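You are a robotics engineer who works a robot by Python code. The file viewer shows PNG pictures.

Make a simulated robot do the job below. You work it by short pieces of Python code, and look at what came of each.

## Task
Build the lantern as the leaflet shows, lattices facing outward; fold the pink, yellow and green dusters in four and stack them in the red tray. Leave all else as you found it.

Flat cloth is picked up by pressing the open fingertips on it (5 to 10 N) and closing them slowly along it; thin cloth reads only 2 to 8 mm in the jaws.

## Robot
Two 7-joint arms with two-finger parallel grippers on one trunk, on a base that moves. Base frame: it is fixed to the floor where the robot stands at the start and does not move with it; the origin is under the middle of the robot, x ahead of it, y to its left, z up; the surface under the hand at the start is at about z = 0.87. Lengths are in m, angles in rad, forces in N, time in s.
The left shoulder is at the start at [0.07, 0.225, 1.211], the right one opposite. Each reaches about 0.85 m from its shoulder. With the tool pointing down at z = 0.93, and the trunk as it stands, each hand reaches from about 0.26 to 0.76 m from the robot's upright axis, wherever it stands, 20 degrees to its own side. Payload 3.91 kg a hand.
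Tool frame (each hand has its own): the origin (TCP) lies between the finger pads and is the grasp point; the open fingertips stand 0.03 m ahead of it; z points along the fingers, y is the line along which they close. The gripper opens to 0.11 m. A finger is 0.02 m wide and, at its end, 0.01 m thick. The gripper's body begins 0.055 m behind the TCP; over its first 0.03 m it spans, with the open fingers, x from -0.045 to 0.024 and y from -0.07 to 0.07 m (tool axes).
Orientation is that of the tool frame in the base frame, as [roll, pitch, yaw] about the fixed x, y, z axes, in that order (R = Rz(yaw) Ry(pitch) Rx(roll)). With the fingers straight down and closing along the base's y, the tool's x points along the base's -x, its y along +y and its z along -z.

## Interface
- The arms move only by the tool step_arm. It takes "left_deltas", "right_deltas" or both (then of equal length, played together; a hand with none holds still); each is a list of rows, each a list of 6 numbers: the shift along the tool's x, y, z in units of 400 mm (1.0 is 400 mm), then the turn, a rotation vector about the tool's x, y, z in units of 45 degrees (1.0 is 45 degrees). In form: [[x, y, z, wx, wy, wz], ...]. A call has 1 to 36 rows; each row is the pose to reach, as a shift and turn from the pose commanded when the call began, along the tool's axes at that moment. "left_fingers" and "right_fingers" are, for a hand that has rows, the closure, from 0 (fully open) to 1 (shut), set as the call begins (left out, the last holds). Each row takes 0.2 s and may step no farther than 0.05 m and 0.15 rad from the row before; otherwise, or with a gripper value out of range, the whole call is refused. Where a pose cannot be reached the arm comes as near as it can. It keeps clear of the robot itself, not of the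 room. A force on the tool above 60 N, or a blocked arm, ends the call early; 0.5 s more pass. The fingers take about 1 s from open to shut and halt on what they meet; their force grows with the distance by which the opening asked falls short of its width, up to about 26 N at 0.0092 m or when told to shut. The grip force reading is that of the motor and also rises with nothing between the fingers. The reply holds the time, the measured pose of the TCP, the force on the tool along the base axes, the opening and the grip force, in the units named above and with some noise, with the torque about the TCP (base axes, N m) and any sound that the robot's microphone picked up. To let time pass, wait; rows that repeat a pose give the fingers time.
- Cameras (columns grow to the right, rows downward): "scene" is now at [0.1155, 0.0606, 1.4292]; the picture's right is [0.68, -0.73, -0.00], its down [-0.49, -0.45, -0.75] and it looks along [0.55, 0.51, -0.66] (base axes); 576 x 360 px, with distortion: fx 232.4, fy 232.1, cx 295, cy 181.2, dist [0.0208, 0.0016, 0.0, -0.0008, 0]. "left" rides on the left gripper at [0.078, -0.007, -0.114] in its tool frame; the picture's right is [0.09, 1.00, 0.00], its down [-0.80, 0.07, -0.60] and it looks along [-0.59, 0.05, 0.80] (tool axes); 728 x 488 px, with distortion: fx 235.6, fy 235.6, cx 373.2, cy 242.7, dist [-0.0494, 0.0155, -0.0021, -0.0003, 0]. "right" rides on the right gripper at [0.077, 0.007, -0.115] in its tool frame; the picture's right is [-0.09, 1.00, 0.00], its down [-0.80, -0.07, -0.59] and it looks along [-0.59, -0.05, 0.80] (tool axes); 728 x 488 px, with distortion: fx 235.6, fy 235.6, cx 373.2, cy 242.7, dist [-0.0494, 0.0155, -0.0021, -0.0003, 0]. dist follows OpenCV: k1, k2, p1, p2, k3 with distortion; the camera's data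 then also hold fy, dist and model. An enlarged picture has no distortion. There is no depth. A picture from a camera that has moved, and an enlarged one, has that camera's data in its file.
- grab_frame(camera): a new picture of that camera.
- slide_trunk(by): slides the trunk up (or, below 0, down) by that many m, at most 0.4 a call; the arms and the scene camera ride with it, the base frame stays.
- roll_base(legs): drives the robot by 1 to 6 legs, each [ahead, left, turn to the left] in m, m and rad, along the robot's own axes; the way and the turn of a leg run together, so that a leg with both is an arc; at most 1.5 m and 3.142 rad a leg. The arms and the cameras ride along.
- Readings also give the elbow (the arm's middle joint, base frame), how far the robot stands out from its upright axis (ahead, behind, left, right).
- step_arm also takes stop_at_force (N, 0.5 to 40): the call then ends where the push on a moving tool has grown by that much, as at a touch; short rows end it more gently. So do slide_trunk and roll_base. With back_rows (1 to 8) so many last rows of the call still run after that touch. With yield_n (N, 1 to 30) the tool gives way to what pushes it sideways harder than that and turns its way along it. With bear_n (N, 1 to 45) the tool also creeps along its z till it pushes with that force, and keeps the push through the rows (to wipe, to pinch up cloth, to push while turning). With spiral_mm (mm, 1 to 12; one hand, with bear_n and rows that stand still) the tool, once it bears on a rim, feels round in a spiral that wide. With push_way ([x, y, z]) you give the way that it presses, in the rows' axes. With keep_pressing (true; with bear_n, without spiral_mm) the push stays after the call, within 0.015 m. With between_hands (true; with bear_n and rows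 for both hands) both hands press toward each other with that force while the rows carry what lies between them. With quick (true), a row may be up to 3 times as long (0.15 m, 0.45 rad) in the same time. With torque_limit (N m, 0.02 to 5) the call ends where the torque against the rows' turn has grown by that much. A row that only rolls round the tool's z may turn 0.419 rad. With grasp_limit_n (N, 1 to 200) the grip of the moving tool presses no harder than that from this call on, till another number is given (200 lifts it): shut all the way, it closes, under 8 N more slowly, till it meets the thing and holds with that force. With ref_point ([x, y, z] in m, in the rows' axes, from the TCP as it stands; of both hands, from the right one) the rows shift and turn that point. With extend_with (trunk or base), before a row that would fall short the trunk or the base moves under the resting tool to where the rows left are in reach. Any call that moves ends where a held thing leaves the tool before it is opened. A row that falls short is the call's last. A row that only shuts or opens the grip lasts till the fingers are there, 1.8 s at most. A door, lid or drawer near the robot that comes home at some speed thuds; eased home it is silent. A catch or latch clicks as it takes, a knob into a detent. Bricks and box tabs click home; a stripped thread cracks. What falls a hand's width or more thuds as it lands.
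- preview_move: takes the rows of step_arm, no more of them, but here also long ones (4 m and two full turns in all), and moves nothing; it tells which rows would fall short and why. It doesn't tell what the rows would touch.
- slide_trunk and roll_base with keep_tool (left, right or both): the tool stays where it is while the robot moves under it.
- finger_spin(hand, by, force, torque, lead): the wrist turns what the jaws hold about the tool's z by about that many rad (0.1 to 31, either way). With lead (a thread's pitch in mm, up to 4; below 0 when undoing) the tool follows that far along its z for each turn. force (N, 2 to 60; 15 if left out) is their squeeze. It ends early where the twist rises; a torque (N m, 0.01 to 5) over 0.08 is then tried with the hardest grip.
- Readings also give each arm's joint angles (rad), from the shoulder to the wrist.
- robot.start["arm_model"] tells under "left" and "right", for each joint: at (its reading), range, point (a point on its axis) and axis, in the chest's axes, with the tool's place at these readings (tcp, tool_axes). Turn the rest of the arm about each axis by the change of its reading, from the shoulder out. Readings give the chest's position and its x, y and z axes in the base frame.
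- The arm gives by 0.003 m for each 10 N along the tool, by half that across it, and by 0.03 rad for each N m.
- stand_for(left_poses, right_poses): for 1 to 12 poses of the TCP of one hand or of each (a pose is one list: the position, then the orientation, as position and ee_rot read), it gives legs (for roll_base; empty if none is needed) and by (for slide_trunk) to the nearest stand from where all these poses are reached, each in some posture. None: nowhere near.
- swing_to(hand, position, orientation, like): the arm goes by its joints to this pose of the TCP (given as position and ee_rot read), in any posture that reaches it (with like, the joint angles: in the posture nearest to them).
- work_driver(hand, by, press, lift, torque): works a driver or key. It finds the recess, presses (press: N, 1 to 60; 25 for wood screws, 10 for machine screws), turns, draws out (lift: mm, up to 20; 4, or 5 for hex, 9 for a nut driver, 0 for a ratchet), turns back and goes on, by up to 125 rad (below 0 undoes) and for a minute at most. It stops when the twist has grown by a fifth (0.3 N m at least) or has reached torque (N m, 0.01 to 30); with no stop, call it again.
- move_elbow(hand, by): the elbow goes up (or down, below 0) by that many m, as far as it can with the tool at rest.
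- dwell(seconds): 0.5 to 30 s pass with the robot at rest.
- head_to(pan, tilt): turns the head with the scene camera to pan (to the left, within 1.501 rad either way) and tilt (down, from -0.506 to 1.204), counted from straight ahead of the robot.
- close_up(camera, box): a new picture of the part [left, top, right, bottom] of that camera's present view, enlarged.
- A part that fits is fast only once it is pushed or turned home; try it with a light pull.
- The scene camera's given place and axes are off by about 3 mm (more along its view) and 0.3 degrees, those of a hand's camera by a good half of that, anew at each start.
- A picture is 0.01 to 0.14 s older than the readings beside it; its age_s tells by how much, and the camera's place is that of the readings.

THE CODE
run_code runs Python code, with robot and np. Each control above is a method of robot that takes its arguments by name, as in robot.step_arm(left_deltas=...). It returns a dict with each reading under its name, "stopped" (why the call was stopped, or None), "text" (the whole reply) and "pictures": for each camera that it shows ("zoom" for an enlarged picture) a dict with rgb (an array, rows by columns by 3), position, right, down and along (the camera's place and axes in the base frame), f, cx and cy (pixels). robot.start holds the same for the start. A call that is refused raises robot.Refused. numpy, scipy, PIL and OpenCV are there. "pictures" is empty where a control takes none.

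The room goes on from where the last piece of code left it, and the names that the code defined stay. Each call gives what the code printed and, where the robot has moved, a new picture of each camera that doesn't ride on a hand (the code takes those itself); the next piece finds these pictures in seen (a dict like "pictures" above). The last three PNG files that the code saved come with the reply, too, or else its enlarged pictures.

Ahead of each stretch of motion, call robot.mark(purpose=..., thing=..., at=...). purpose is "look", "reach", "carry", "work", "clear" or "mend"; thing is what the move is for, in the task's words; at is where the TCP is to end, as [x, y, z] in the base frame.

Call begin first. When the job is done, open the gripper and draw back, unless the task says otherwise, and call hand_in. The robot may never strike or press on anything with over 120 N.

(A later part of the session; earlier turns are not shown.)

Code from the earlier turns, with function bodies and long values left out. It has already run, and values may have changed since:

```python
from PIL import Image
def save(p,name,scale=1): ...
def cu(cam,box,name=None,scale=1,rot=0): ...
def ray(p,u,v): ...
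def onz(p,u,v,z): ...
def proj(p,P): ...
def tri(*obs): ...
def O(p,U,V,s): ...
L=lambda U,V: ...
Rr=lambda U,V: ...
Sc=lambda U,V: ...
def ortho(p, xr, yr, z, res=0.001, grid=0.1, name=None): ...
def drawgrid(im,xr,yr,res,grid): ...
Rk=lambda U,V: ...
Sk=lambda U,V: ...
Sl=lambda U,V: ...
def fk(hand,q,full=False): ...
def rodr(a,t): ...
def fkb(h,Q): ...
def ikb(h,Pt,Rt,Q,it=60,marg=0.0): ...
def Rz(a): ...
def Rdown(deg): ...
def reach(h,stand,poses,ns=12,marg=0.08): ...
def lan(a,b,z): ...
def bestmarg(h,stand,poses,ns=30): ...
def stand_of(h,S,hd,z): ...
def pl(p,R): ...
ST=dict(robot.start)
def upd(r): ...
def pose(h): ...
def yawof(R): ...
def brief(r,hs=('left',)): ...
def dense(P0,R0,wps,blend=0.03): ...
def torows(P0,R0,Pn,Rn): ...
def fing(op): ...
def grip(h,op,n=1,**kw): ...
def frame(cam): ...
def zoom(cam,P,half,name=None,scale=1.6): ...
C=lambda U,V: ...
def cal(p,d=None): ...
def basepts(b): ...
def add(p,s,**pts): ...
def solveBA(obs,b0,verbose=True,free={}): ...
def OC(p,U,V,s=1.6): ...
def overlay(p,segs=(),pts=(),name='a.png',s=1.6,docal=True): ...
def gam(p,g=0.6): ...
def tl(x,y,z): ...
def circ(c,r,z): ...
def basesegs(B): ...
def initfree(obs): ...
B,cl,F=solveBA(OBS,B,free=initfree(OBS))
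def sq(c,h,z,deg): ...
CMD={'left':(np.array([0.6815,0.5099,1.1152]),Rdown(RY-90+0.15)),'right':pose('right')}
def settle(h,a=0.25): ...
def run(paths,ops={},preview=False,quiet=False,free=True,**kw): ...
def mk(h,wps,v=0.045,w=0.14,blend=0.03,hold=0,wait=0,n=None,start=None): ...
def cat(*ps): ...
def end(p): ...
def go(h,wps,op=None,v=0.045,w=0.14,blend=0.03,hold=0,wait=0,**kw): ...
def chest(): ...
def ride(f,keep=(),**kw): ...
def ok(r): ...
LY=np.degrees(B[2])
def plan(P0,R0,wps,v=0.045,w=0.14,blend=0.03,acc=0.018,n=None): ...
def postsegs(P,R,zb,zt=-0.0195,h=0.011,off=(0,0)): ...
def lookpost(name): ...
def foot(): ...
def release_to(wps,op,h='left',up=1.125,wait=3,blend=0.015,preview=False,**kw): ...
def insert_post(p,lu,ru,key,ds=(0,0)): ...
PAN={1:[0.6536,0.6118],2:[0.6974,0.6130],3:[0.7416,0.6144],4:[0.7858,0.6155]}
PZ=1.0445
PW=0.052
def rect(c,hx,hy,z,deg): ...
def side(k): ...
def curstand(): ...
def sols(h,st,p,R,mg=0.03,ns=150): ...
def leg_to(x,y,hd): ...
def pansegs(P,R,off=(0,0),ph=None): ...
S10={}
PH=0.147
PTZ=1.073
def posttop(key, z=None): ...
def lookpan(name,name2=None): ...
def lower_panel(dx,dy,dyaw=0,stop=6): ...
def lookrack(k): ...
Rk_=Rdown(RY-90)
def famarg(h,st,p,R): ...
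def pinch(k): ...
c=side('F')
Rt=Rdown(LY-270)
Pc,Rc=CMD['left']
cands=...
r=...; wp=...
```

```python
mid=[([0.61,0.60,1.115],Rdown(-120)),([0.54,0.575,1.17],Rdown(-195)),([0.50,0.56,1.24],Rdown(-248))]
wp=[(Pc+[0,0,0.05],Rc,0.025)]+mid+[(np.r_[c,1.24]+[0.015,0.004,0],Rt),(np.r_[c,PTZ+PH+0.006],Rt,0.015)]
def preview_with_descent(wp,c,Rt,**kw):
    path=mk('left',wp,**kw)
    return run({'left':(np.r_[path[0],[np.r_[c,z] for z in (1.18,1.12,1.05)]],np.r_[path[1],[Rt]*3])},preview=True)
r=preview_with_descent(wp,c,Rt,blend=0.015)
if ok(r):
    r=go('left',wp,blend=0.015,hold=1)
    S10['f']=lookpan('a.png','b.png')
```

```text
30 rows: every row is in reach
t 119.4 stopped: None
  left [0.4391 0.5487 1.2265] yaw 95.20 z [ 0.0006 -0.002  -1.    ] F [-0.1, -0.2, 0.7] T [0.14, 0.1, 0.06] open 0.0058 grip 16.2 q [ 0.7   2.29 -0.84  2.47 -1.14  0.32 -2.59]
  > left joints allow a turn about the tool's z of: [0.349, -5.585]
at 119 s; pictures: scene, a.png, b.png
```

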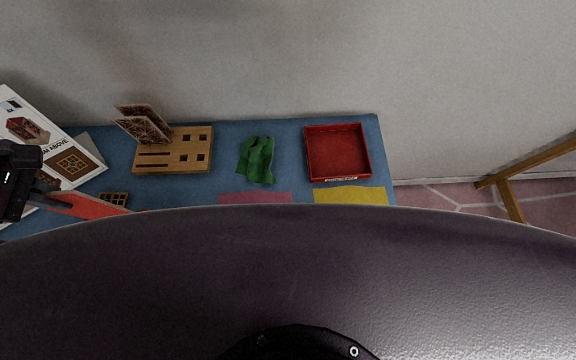

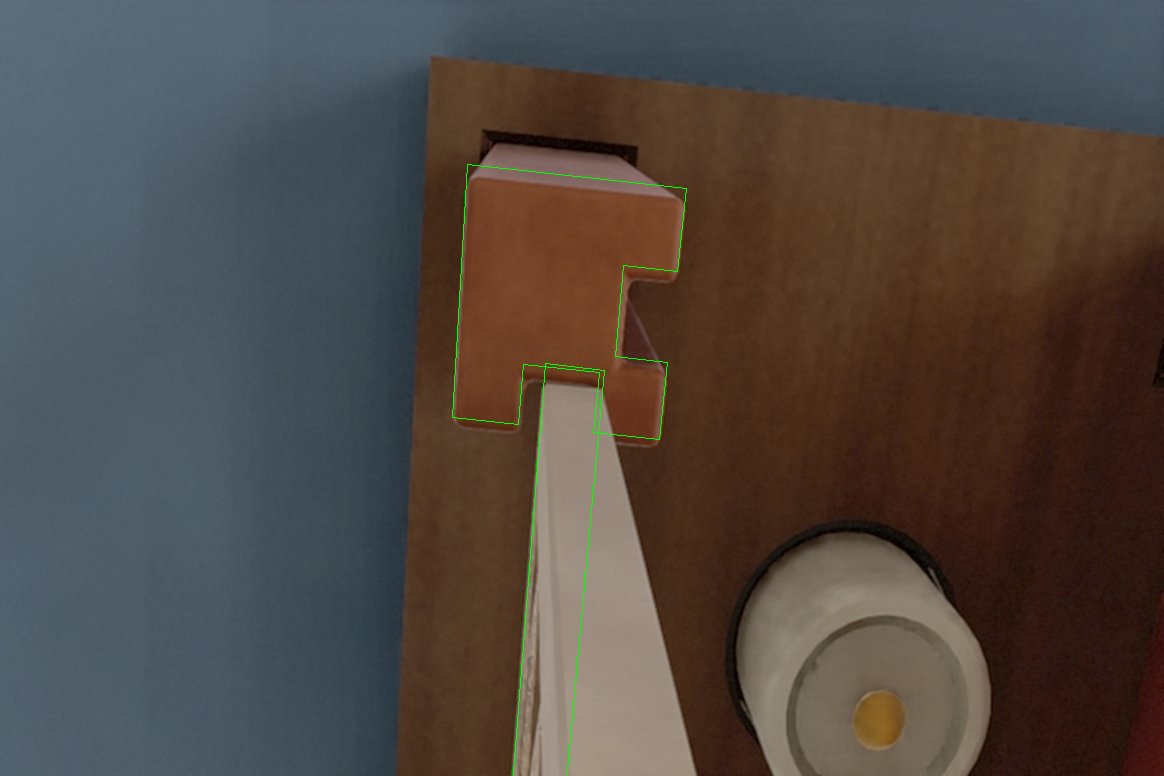

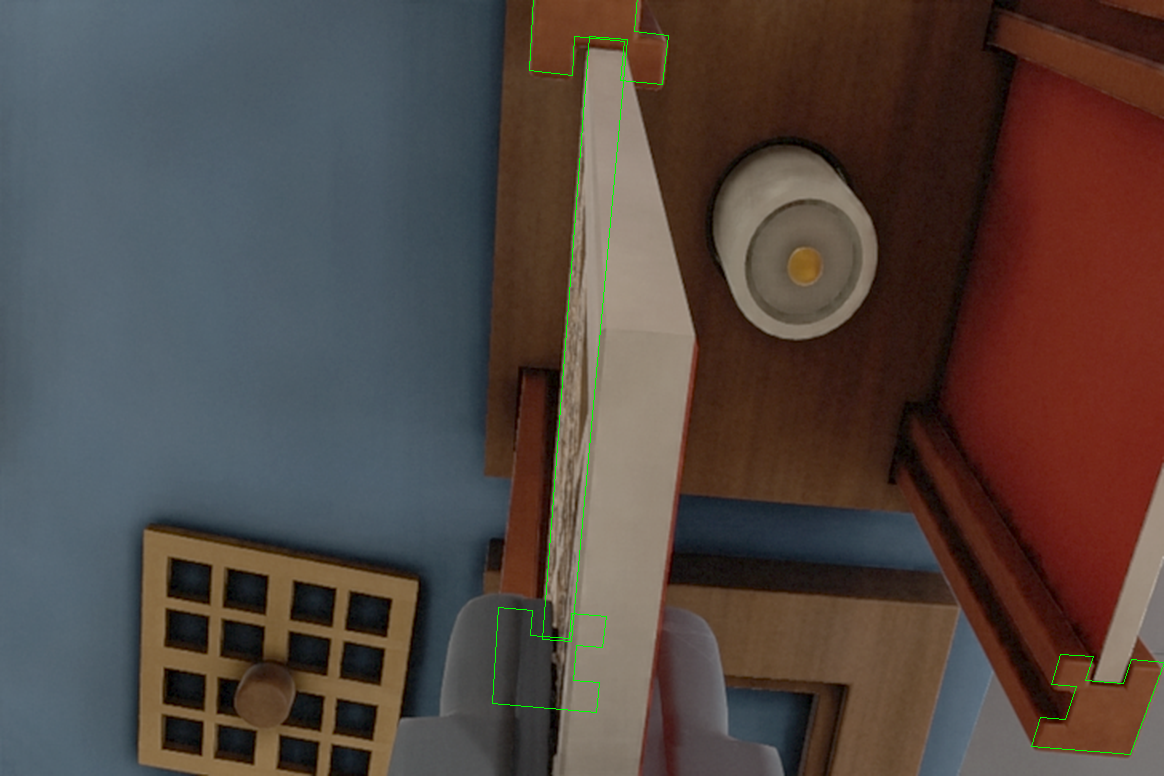

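```python
p=S10['f']; P,R=pose('left')
def inlan(X): return Rz(-B[2])[:2,:2]@(np.array(X[:2])-B[:2])*1000
for n,u,z in [('base corner',(431,56),B[3]),('mouth',(483,129),B[3]),('mouth',(638,147),B[3]),('post outer',(468,177),PTZ),('post outer2',(686,197),PTZ),('post inner',(453,427),PTZ),('post inner2',(661,447),PTZ),('groove',(528,379),PTZ),('groove b',(521,431),PTZ),('pan',(543,383),P[2]-PH),('pan',(601,388),P[2]-PH)]:
    print(n,inlan(onz(*OC(p,*u),z)))
print('TCP',inlan(P))
p=S10['n']
for n,u,z in [('base corner',(446,22),B[3]),('mouth',(497,96),B[3]),('mouth',(654,112),B[3]),('post outer',(493,131),PTZ),('post outer2',(714,154),PTZ),('post inner',(478,388),PTZ),('post inner2',(688,408),PTZ),('groove',(552,340),PTZ),('groove',(620,346),PTZ),('pan',(554,359),1.0792),('pan',(613,364),1.0792)]:
    print(n,inlan(onz(*OC(p,*u),z)))
I=Image.fromarray(gam(S10['f'])['rgb']).crop((270,200,430,310)).resize((1120,770),Image.LANCZOS); I.save('a.png')
S10['lid']=zoom('left',[[0.475,0.67,0.88],[0.57,0.77,0.88],[0.475,0.77,0.88],[0.57,0.67,0.88]],60,'b.png')
```

```text
base corner [ 79.8784 -79.0926]
mouth [ 70.9639 -70.4611]
mouth [ 45.8147 -70.3374]
post outer [ 69.1934 -68.2958]
post outer2 [ 47.2426 -68.6019]
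post inner [ 69.2416 -46.4859]
post inner2 [ 47.0603 -46.6106]
groove [ 61.7046 -51.5414]
groove b [ 62.0333 -46.7597]
pan [ 60.1822 -51.9036]
pan [ 54.2227 -51.9939]
TCP [57.0133 -1.3038]
base corner [-79.7733  79.645 ]
mouth [-71.0935  70.9492]
mouth [-45.8191  71.0315]
post outer [-69.0058  69.283 ]
post outer2 [-46.9471  69.3012]
post inner [-69.0148  47.256 ]
post inner2 [-46.8157  47.3228]
groove [-61.6472  52.1972]
groove [-54.5547  52.2685]
pan [-61.3825  51.0749]
pan [-55.3475  51.1514]
at 119 s; pictures: a.png, b.png
```

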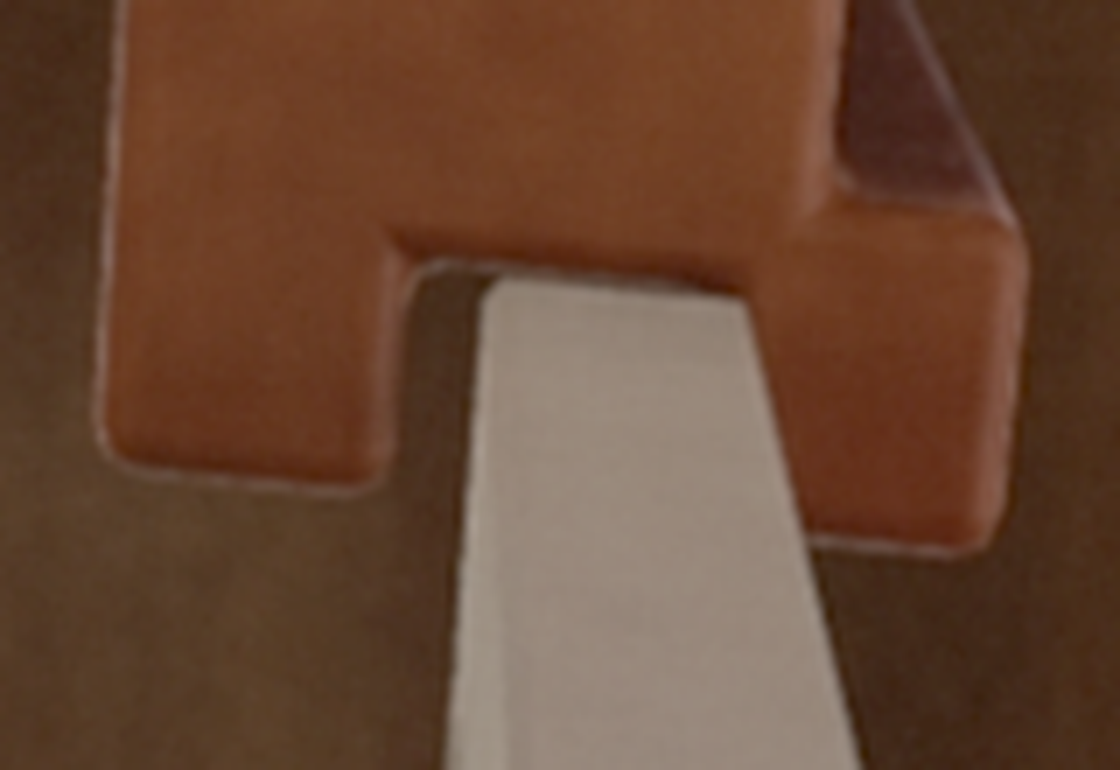

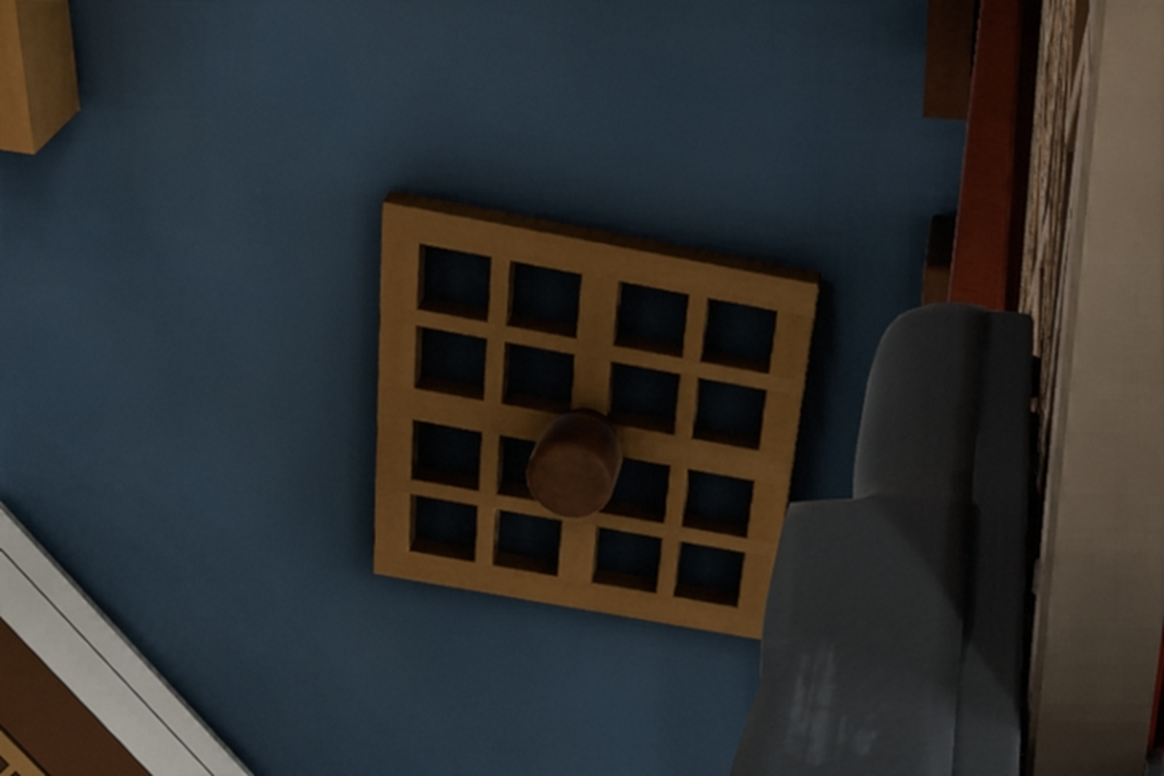

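```python
r=lower_panel(-0.0009,-0.0009,0)
P,R=pose('left')
p=zoom('left',[P+R@[PW,0,0.0],P+R@[PW,0,PH]],90); overlay(gam(p),[posttop(k) for k in ['smm','smp','spm','spp']],[],'a.png');
```

```text
t 127.7 stopped: stopped in row 20 (left hand): the force on the tool changed by as much as was asked; the commanded pose now lies on the row's line, as far along as the tool got
  left [0.4399 0.5506 1.0527] yaw 95.32 z [-0.0013 -0.0031 -1.    ] F [-0.3, -0.2, -0.6] T [0.09, -0.07, 0.1] open 0.0061 grip 16.3 q [ 0.44  1.89 -1.19  2.23 -0.81 -0.17 -2.7 ]
  > left joints allow a turn about the tool's z of: [0.349, -5.76]
  > stopped in row 20 (left hand): the force on the tool changed by as much as was asked; the commanded pose now lies on the row's line, as far along as the tool got
panel bottom z 0.9057
at 128 s; pictures: scene, a.png
```

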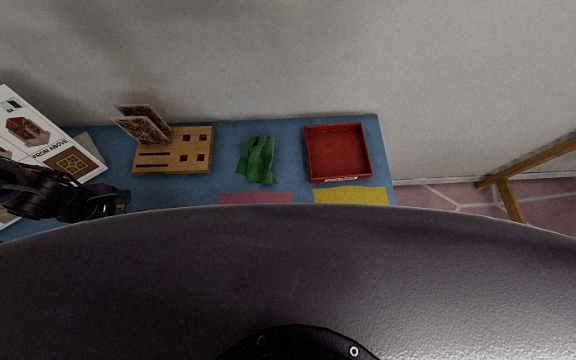

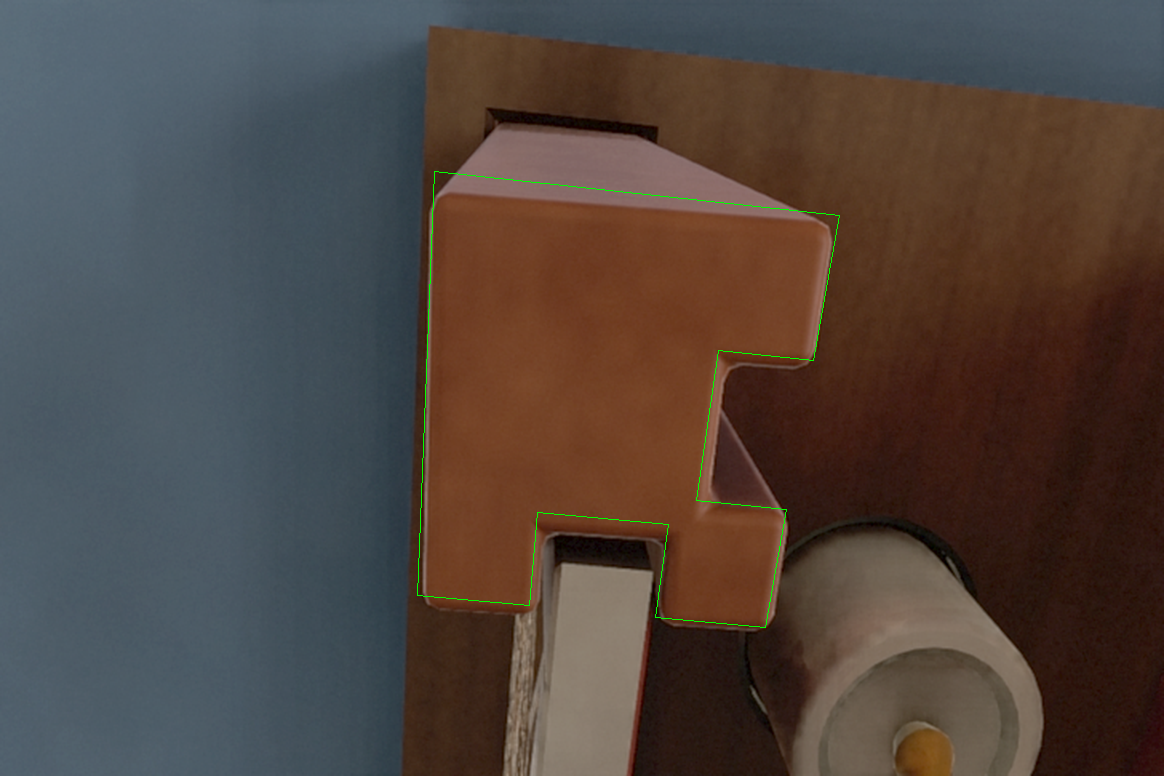

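```python
robot.mark(purpose='reach',thing='lattice',at=PAN[3]+[PZ-0.02])
wp=[([0.59,0.582,1.125],Rdown(-177)),(PAN[3]+[1.105],Rk_),(PAN[3]+[PZ-0.02],Rk_,0.022)]
r=release_to(wp,0.026,preview=True)
if ok(r):
    r=release_to(wp,0.026)
    lookrack(3)
```

```text
33 rows: every row is in reach
t 135.7 stopped: None
  left [0.7402 0.6147 1.0248] yaw -88.38 z [ 0.0004  0.     -1.    ] F [-1.2, 0.5, 0.3] T [0.24, -0.06, -0.11] open 0.0261 grip 0.0 q [ 1.36  0.92 -1.78  0.91 -1.18  0.13  0.06]
  > left joints allow a turn about the tool's z of: [3.316, -3.142]
at 136 s; pictures: scene, a.png
```

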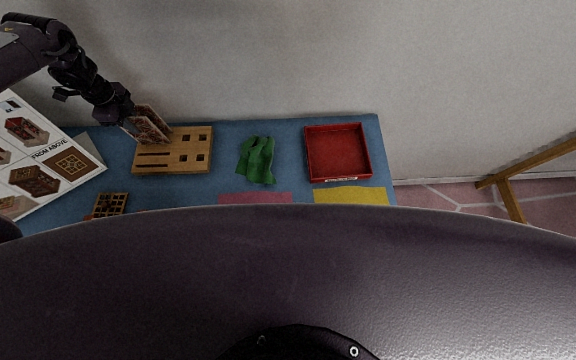

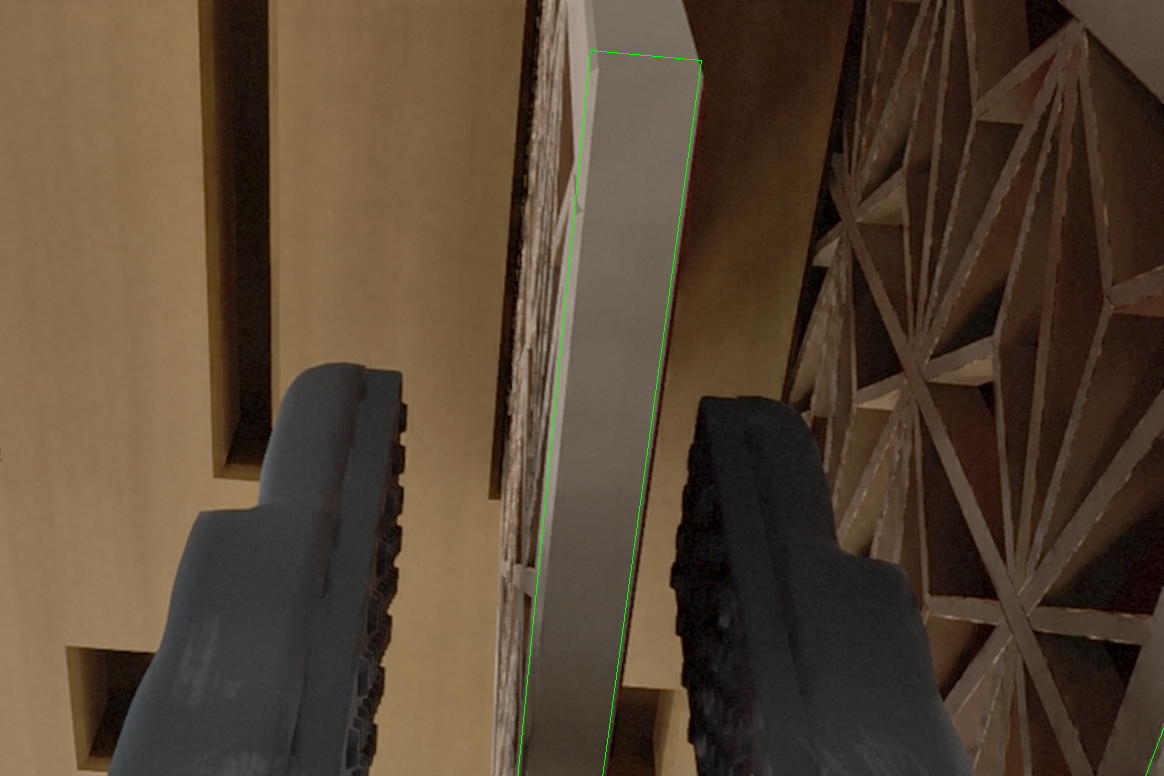

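```python
PAN[3]=[0.7418,0.6139]
o=pinch(3)
c=side('L'); Rt=Rdown(LY-180)
robot.mark(purpose='carry',thing='lattice',at=list(np.r_[c,1.052]))
Pc,Rc=CMD['left']
mid=[([0.61,0.605,1.11],Rdown(-105)),([0.535,0.60,1.16],Rdown(-128)),([0.495,0.60,1.24],Rdown(-145))]
wp=[(Pc+[0,0,0.05],Rc,0.025)]+mid+[(np.r_[c,1.24]+[0.015,0.0,0],Rt),(np.r_[c,PTZ+PH+0.006],Rt,0.015)]
r=preview_with_descent(wp,c,Rt,blend=0.015)
if ok(r):
    r=go('left',wp,blend=0.015,hold=1)
    S10['lft']=lookpan('a.png','b.png')
```

```text
t 136.9 stopped: None
  left [0.7422 0.6138 1.0245] yaw -88.38 z [-0.0035 -0.0041 -1.    ] F [-1.1, 1.1, -0.3] T [-0.11, -0.18, 0.18] open 0.0061 grip 15.4 q [ 1.36  0.9  -1.79  0.89 -1.19  0.13  0.06]
  > left joints allow a turn about the tool's z of: [3.316, -3.142]
panel top centre in tool [ 0.     -0.0005 -0.02  ]
20 rows: every row is in reach
t 141.8 stopped: None
  left [0.3758 0.6023 1.2256] yaw -174.39 z [ 0.0021 -0.0014 -1.    ] F [-0.7, 2.4, -0.6] T [-0.12, -0.03, 0.13] open 0.0061 grip 14.7 q [ 0.93  2.48 -1.15  2.41 -1.18  0.31 -1.36]
  > left joints allow a turn about the tool's z of: [1.571, -4.363]
at 142 s; pictures: scene, a.png, b.png
```

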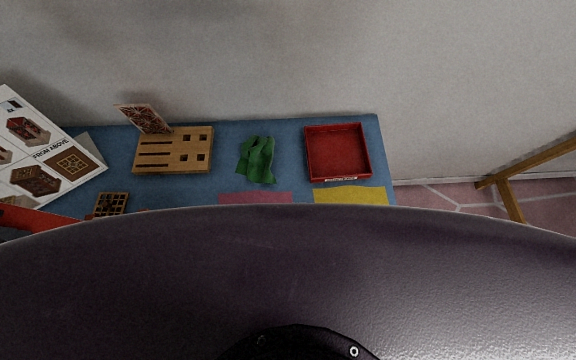

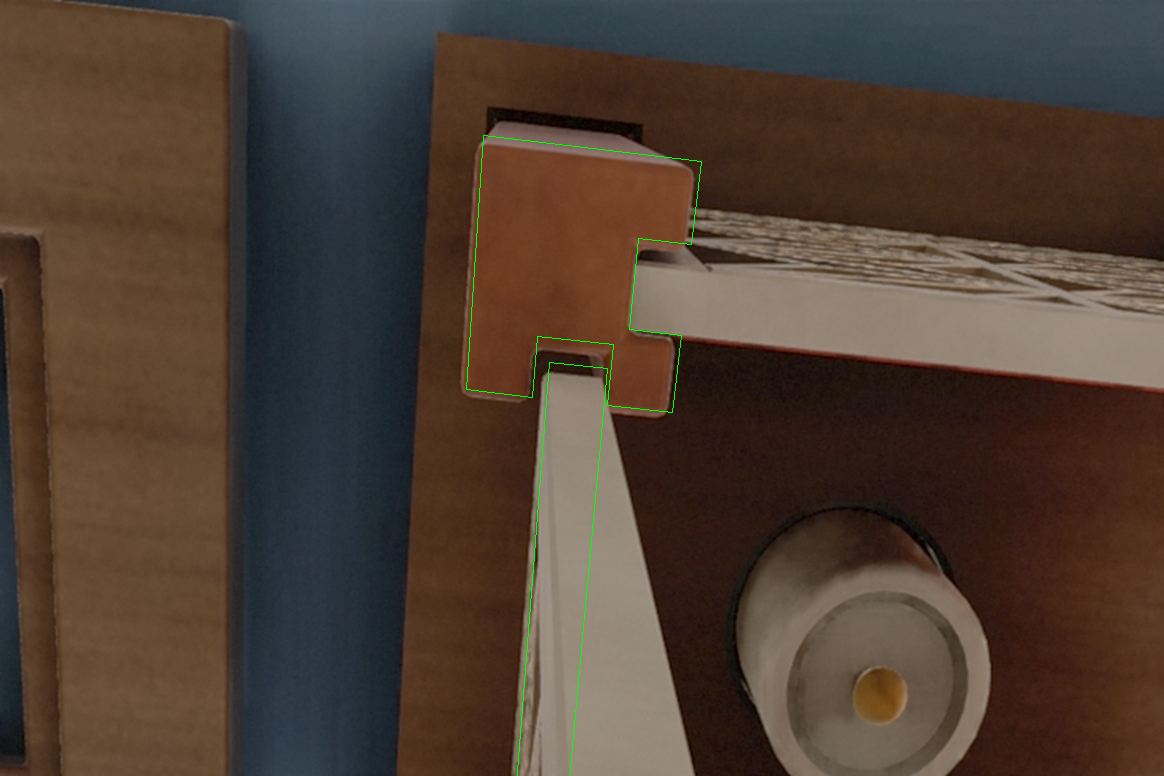

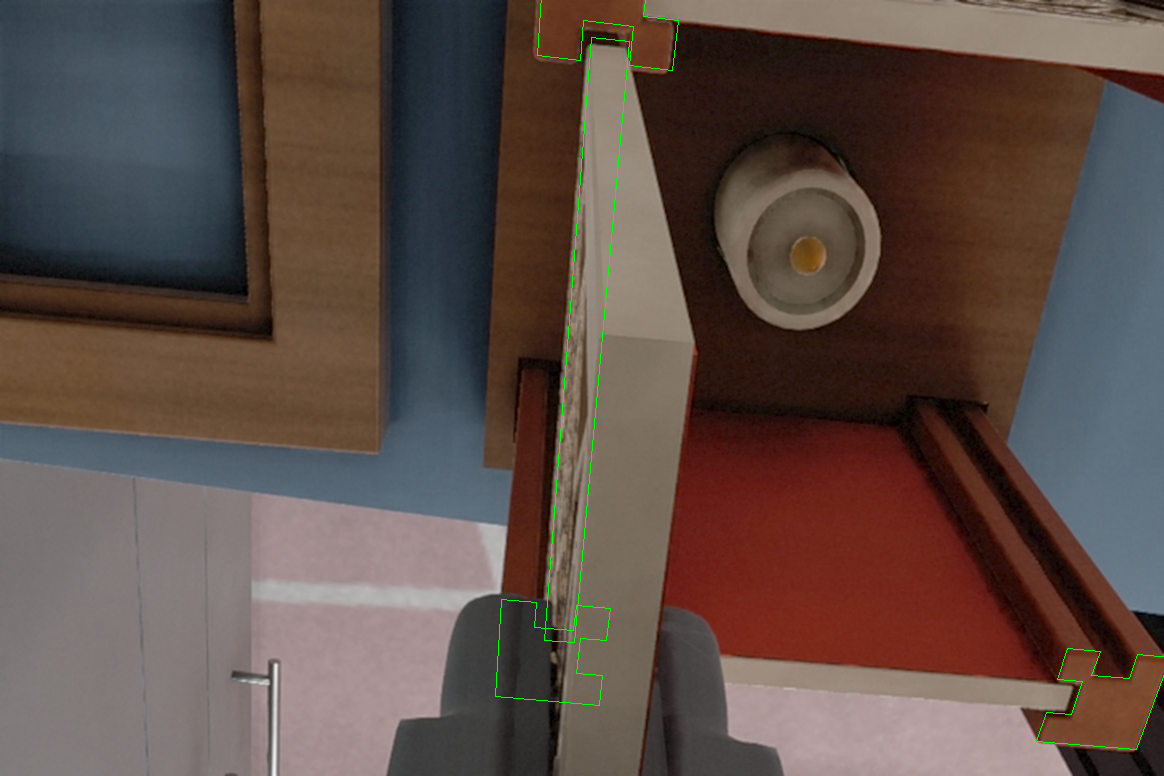

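```python
def pancorr(p,g1,g2,e1,e2,gap=0.0007):
    P,R=pose('left')
    G=[R.T@(onz(*OC(p,*u),PTZ)-P) for u in (g1,g2)]; E=[R.T@(onz(*OC(p,*u),(P+R@[PW,0,PH])[2])-P) for u in (e1,e2)]
    g=np.mean(G,0); e=np.mean(E,0); print('groove',G,'panel',E)
    dx=g[0]-gap-e[0]; dy=g[1]-e[1]; print('dx,dy',dx,dy); return dx,dy
S10['frame']=zoom('left',[[0.28,0.64,0.905],[0.45,0.65,0.905],[0.43,0.82,0.905],[0.27,0.80,0.905]],60,'b.png')
dx,dy=pancorr(S10['lft'],(534,349),(603,355),(543,371),(602,377))
dyaw=((LY-180)-yawof(pose('left')[1])+180)%360-180; print(dyaw)
r=lower_panel(dx,dy,0.7*dyaw)
P,R=pose('left')
p=zoom('left',[P+R@[PW,0,0.0],P+R@[PW,0,PH]],90); overlay(gam(p),[posttop(k) for k in ['smm','smp','spm','spp']],[],'a.png');
```

```text
groove [array([ 0.0526, -0.0046,  0.1527]), array([0.0527, 0.0027, 0.1527])] panel [array([ 0.0512, -0.0036,  0.147 ]), array([0.0512, 0.0026, 0.147 ])]
dx,dy 0.0007228812981521712 -0.0004751555623099522
-0.43032347520866665
t 150.1 stopped: stopped in row 20 (left hand): the force on the tool changed by as much as was asked; the commanded pose now lies on the row's line, as far along as the tool got
  left [0.3769 0.6042 1.0522] yaw -174.90 z [ 0.0003 -0.0036 -1.    ] F [-2.0, 0.1, 0.1] T [0.02, -0.33, 0.11] open 0.0061 grip 14.8 q [ 0.83  2.08 -1.67  2.2  -0.74 -0.12 -1.43]
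  > left joints allow a turn about the tool's z of: [1.571, -4.538]
  > stopped in row 20 (left hand): the force on the tool changed by as much as was asked; the commanded pose now lies on the row's line, as far along as the tool got
panel bottom z 0.9052
at 150 s; pictures: scene, b.png, a.png
```

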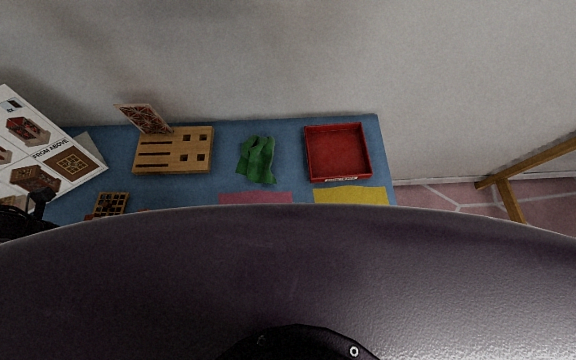

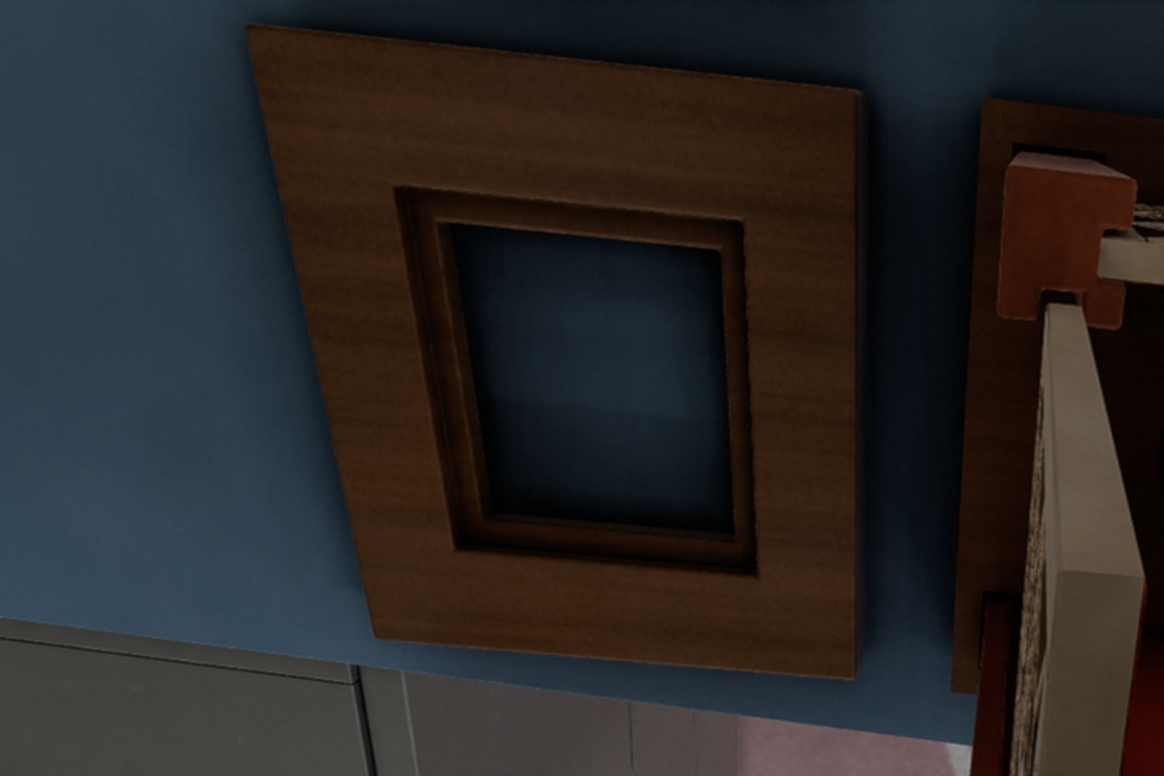

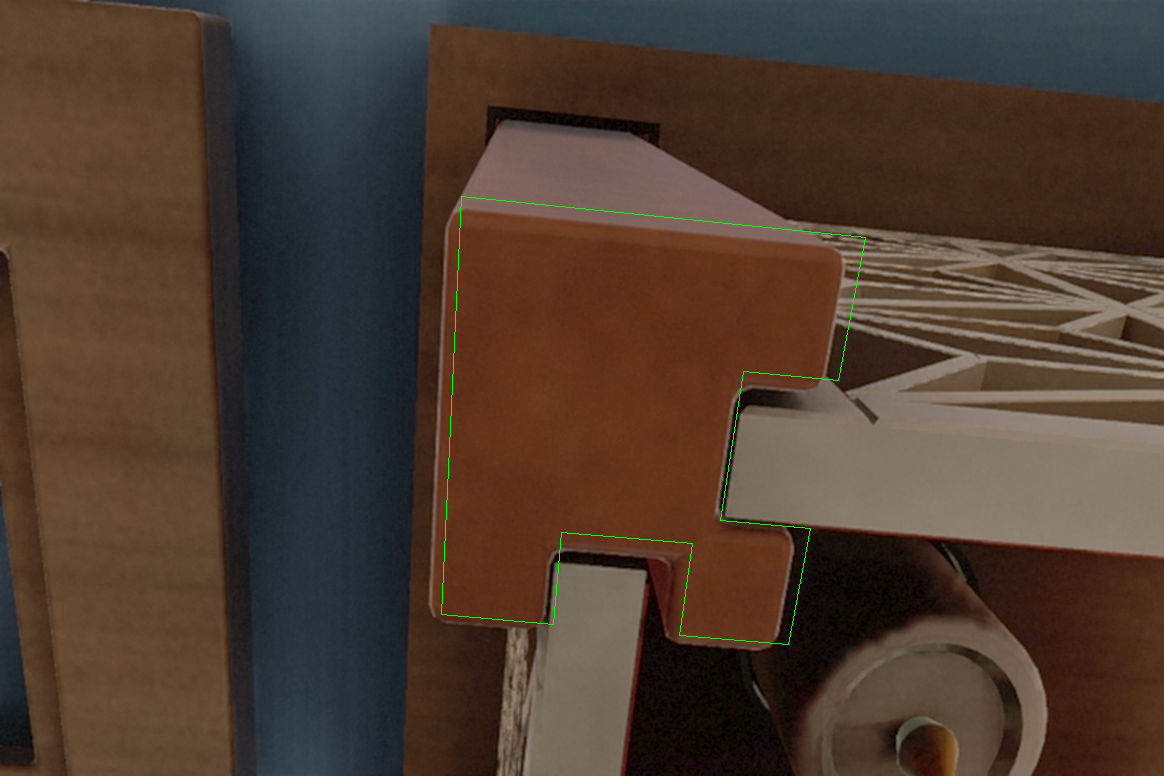

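```python
PAN[4]=[0.7860,0.6150]
robot.mark(purpose='reach',thing='lattice',at=PAN[4]+[PZ-0.02])
wp=[([0.70,0.612,1.115],Rdown(-97)),(PAN[4]+[1.10],Rk_,0.03),(PAN[4]+[PZ-0.02],Rk_,0.022)]
r=release_to(wp,0.026,preview=True)
if ok(r):
    r=release_to(wp,0.026)
    lookrack(4)
    p=zoom('right',[pose('left')[0]+[0,0,0.08]],90,'b.png')
```

```text
23 rows: every row is in reach
t 155.6 stopped: None
  left [0.7882 0.6165 1.0238] yaw -88.67 z [ 0.0036 -0.0019 -1.    ] F [0.0, -0.6, -0.8] T [0.24, 0.03, 0.18] open 0.0261 grip 0.0 q [ 1.34  0.59 -1.92  0.37 -1.19  0.36 -0.09]
  > left joints allow a turn about the tool's z of: [3.316, -3.142]
at 156 s; pictures: scene, a.png, b.png
```

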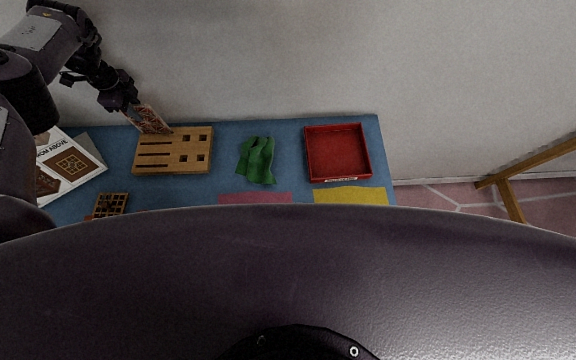

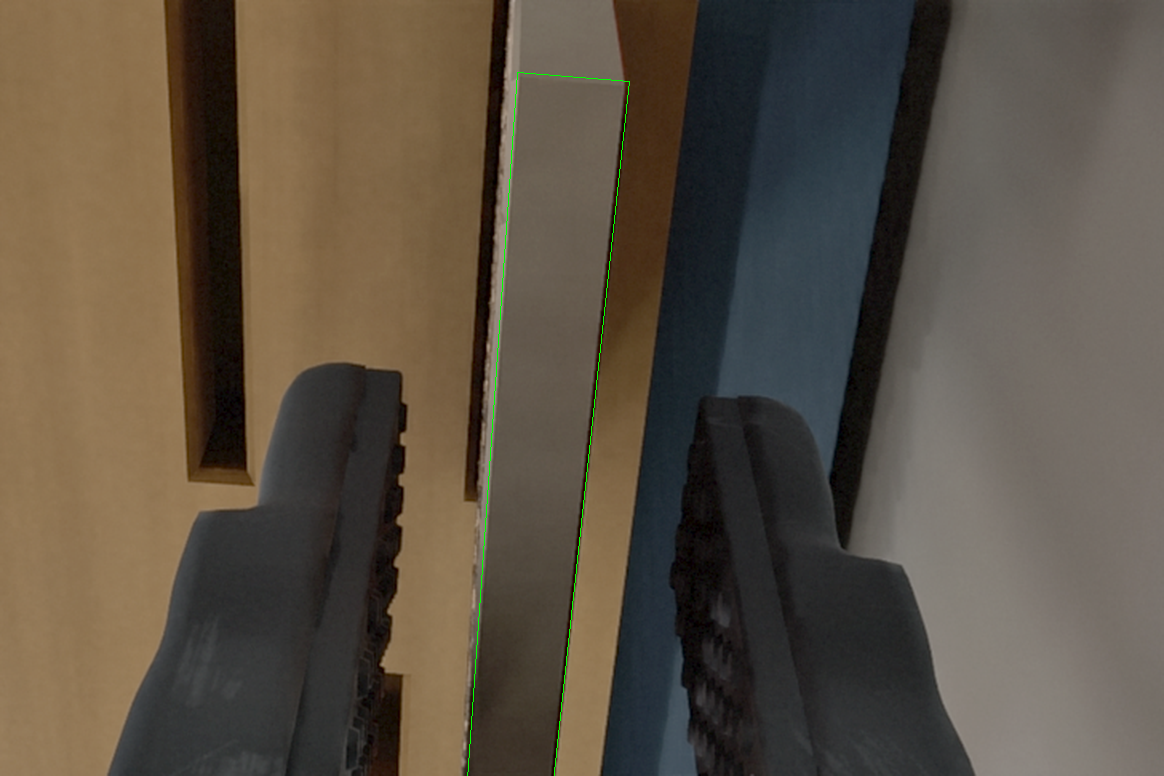

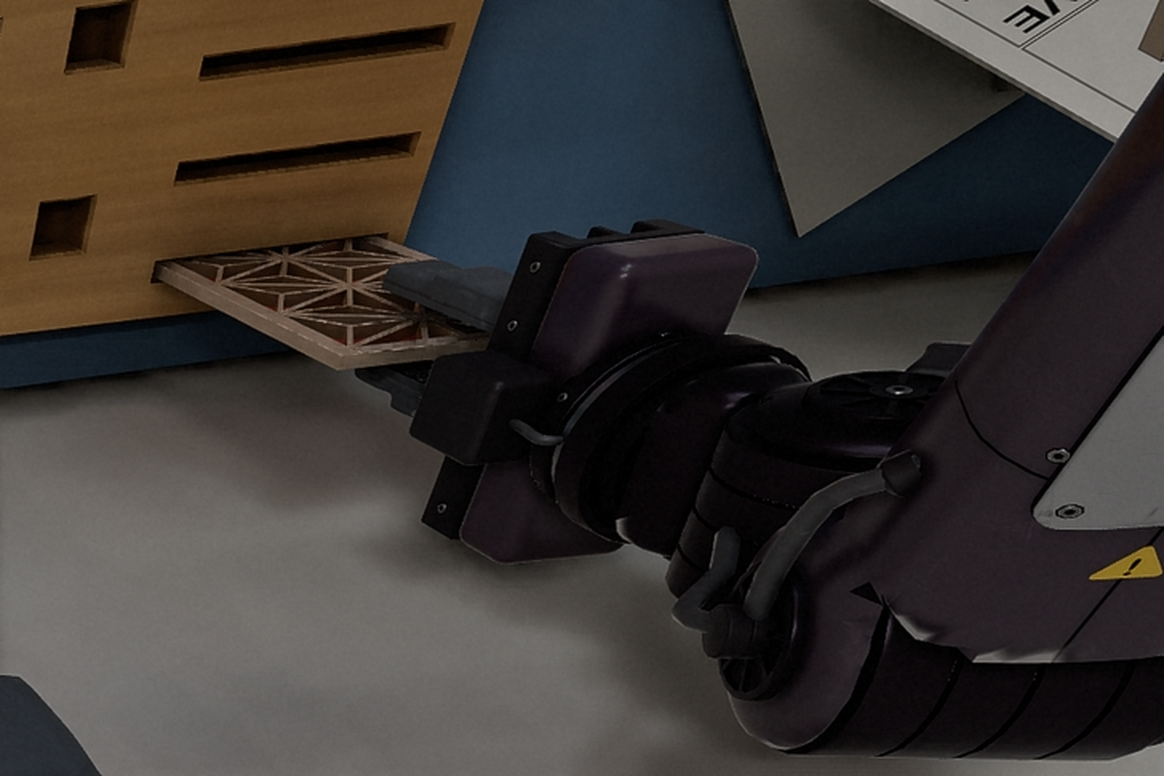

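```python
PAN[4]=[0.7859,0.6153]
o=pinch(4)
c=side('R'); Rt=Rdown(LY)
robot.mark(purpose='carry',thing='lattice',at=list(np.r_[c,1.052]))
Pc,Rc=CMD['left']
wp=[(Pc+[0,0,0.05],Rc,0.025),([0.63,0.60,1.11],Rdown(-55)),([0.555,0.585,1.16],Rdown(-25)),([0.52,0.565,1.245],Rt)]
r=go('left',wp,blend=0.015,preview=True)
if ok(r):
    r=go('left',wp,blend=0.015)
    ride(robot.roll_base,legs=[leg_to(0.10,0.05,0.0)])
    wp=[(np.r_[c,1.238]+[0.01,0.0,0],Rt),(np.r_[c,PTZ+PH+0.006],Rt,0.015)]
    r=preview_with_descent(wp,c,Rt,blend=0.01)
    if ok(r):
        r=go('left',wp,blend=0.01,hold=1)
        S10['rt']=lookpan('a.png','b.png')
```

```text
t 157.0 stopped: None
  left [0.7855 0.6144 1.0241] yaw -88.79 z [-0.0017  0.003  -1.    ] F [-0.9, -0.9, 0.3] T [0.26, -0.1, 0.11] open 0.0061 grip 14.8 q [ 1.35  0.63 -1.88  0.44 -1.2   0.3  -0.08]
  > left joints allow a turn about the tool's z of: [3.316, -3.316]
panel top centre in tool [ 0.001   0.0004 -0.0204]
16 rows: left hand would fall short: row 10, 11, 12, 13, 14, 15, 16 (row 10: joint 5 at its end (1 is at the shoulder); short by 0.009 m and 0.052 rad; another posture of the arm reaches the last pose; with extend_with the robot looks for a place from which the rows are in reach)
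at 157 s; pictures: scene
```

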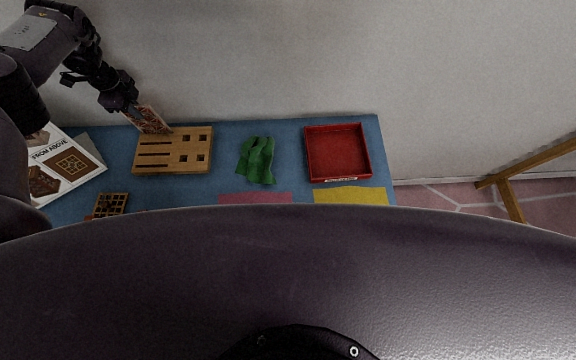

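```python
cands={
 'a':[([0.61,0.605,1.10],Rdown(-75)),([0.52,0.60,1.14],Rdown(-50)),([0.495,0.59,1.245],Rdown(-25))],
 'b':[([0.61,0.61,1.09],Rdown(-75)),([0.52,0.61,1.10],Rdown(-50)),([0.50,0.60,1.245],Rdown(-25))],
 'c':[([0.61,0.605,1.11],Rdown(-75)),([0.535,0.60,1.16],Rdown(-50)),([0.495,0.60,1.245],Rdown(-25))],
 'd':[([0.61,0.57,1.10],Rdown(-75)),([0.52,0.56,1.13],Rdown(-50)),([0.50,0.56,1.245],Rdown(-25))],
}
for k,mid in cands.items():
    print(k); r=go('left',[(Pc+[0,0,0.05],Rc,0.025)]+mid,blend=0.015,preview=True)
```

```text
a
14 rows: every row is in reach
b
15 rows: every row is in reach
c
15 rows: every row is in reach
d
15 rows: every row is in reach
at 157 s; pictures: scene
```

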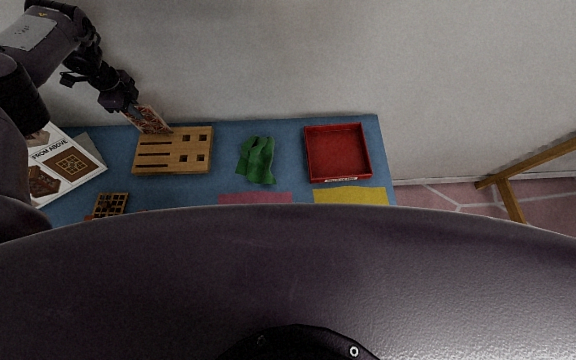

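```python
wp=[(Pc+[0,0,0.05],Rc,0.025),([0.615,0.58,1.10],Rdown(-75)),([0.53,0.567,1.135],Rdown(-50)),([0.508,0.565,1.245],Rdown(-25))]
r=go('left',wp,blend=0.015,preview=True)
if ok(r):
    r=go('left',wp,blend=0.015)
    ride(robot.roll_base,legs=[leg_to(0.10,0.05,0.0)])
    wp=[(np.r_[c,1.238]+[0.003,0.0,0],Rt),(np.r_[c,PTZ+PH+0.006],Rt,0.015)]
    r=preview_with_descent(wp,c,Rt,blend=0.01)
    if ok(r):
        r=go('left',wp,blend=0.01,hold=1)
        S10['rt']=lookpan('a.png','b.png')
```

```text
14 rows: every row is in reach
t 160.6 stopped: None
  left [0.5067 0.5638 1.2459] yaw -24.90 z [-0.006  -0.0034 -1.    ] F [-0.1, -0.2, -1.0] T [0.15, 0.08, 0.04] open 0.0061 grip 14.8 q [ 0.67  1.96 -0.61  2.22 -1.46  0.3   1.57]
  > left joints allow a turn about the tool's z of: [4.712, -1.396]
   (cmd reset; was off by [-0.004  -0.0032  0.0013] [ 0.0048 -0.0043 -0.002 ] )
t 162.5 stopped: None
  left [0.3965 0.4836 1.2475] yaw -24.38 z [-0.0012  0.0023 -1.    ] F [-1.9, 0.9, 0.2] T [-0.11, -0.08, 0.19] open 0.0061 grip 14.3 q [ 0.67  1.96 -0.61  2.22 -1.46  0.3   1.57]
  right [0.5433 0.057  1.5279] yaw 0.21 z [ 0.002   0.0004 -1.    ] F [-1.4, -2.4, -0.5] T [0.28, -0.01, -0.01] open 0.1099 grip 0.1 q [ 2.79 -0.18 -2.34  1.22 -1.41  1.44  2.54]
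  robot [0.1021, 0.0467, 0.007] chest [0.1016, 0.0473, 1.4426]
10 rows: every row is in reach
   (cmd reset; was off by [ 0.0035  0.0024 -0.0003] [-0.0038  0.0017 -0.0019] )
t 165.0 stopped: None
  left [0.391  0.4892 1.2257] yaw 5.08 z [-0.0017 -0.0038 -1.    ] F [-0.8, 0.6, 1.9] T [0.06, 0.13, 0.07] open 0.0061 grip 14.9 q [ 0.5   2.11 -0.63  2.26 -1.21  0.32  2.11]
  > left joints allow a turn about the tool's z of: [5.236, -0.873]
at 165 s; pictures: scene, a.png, b.png
```

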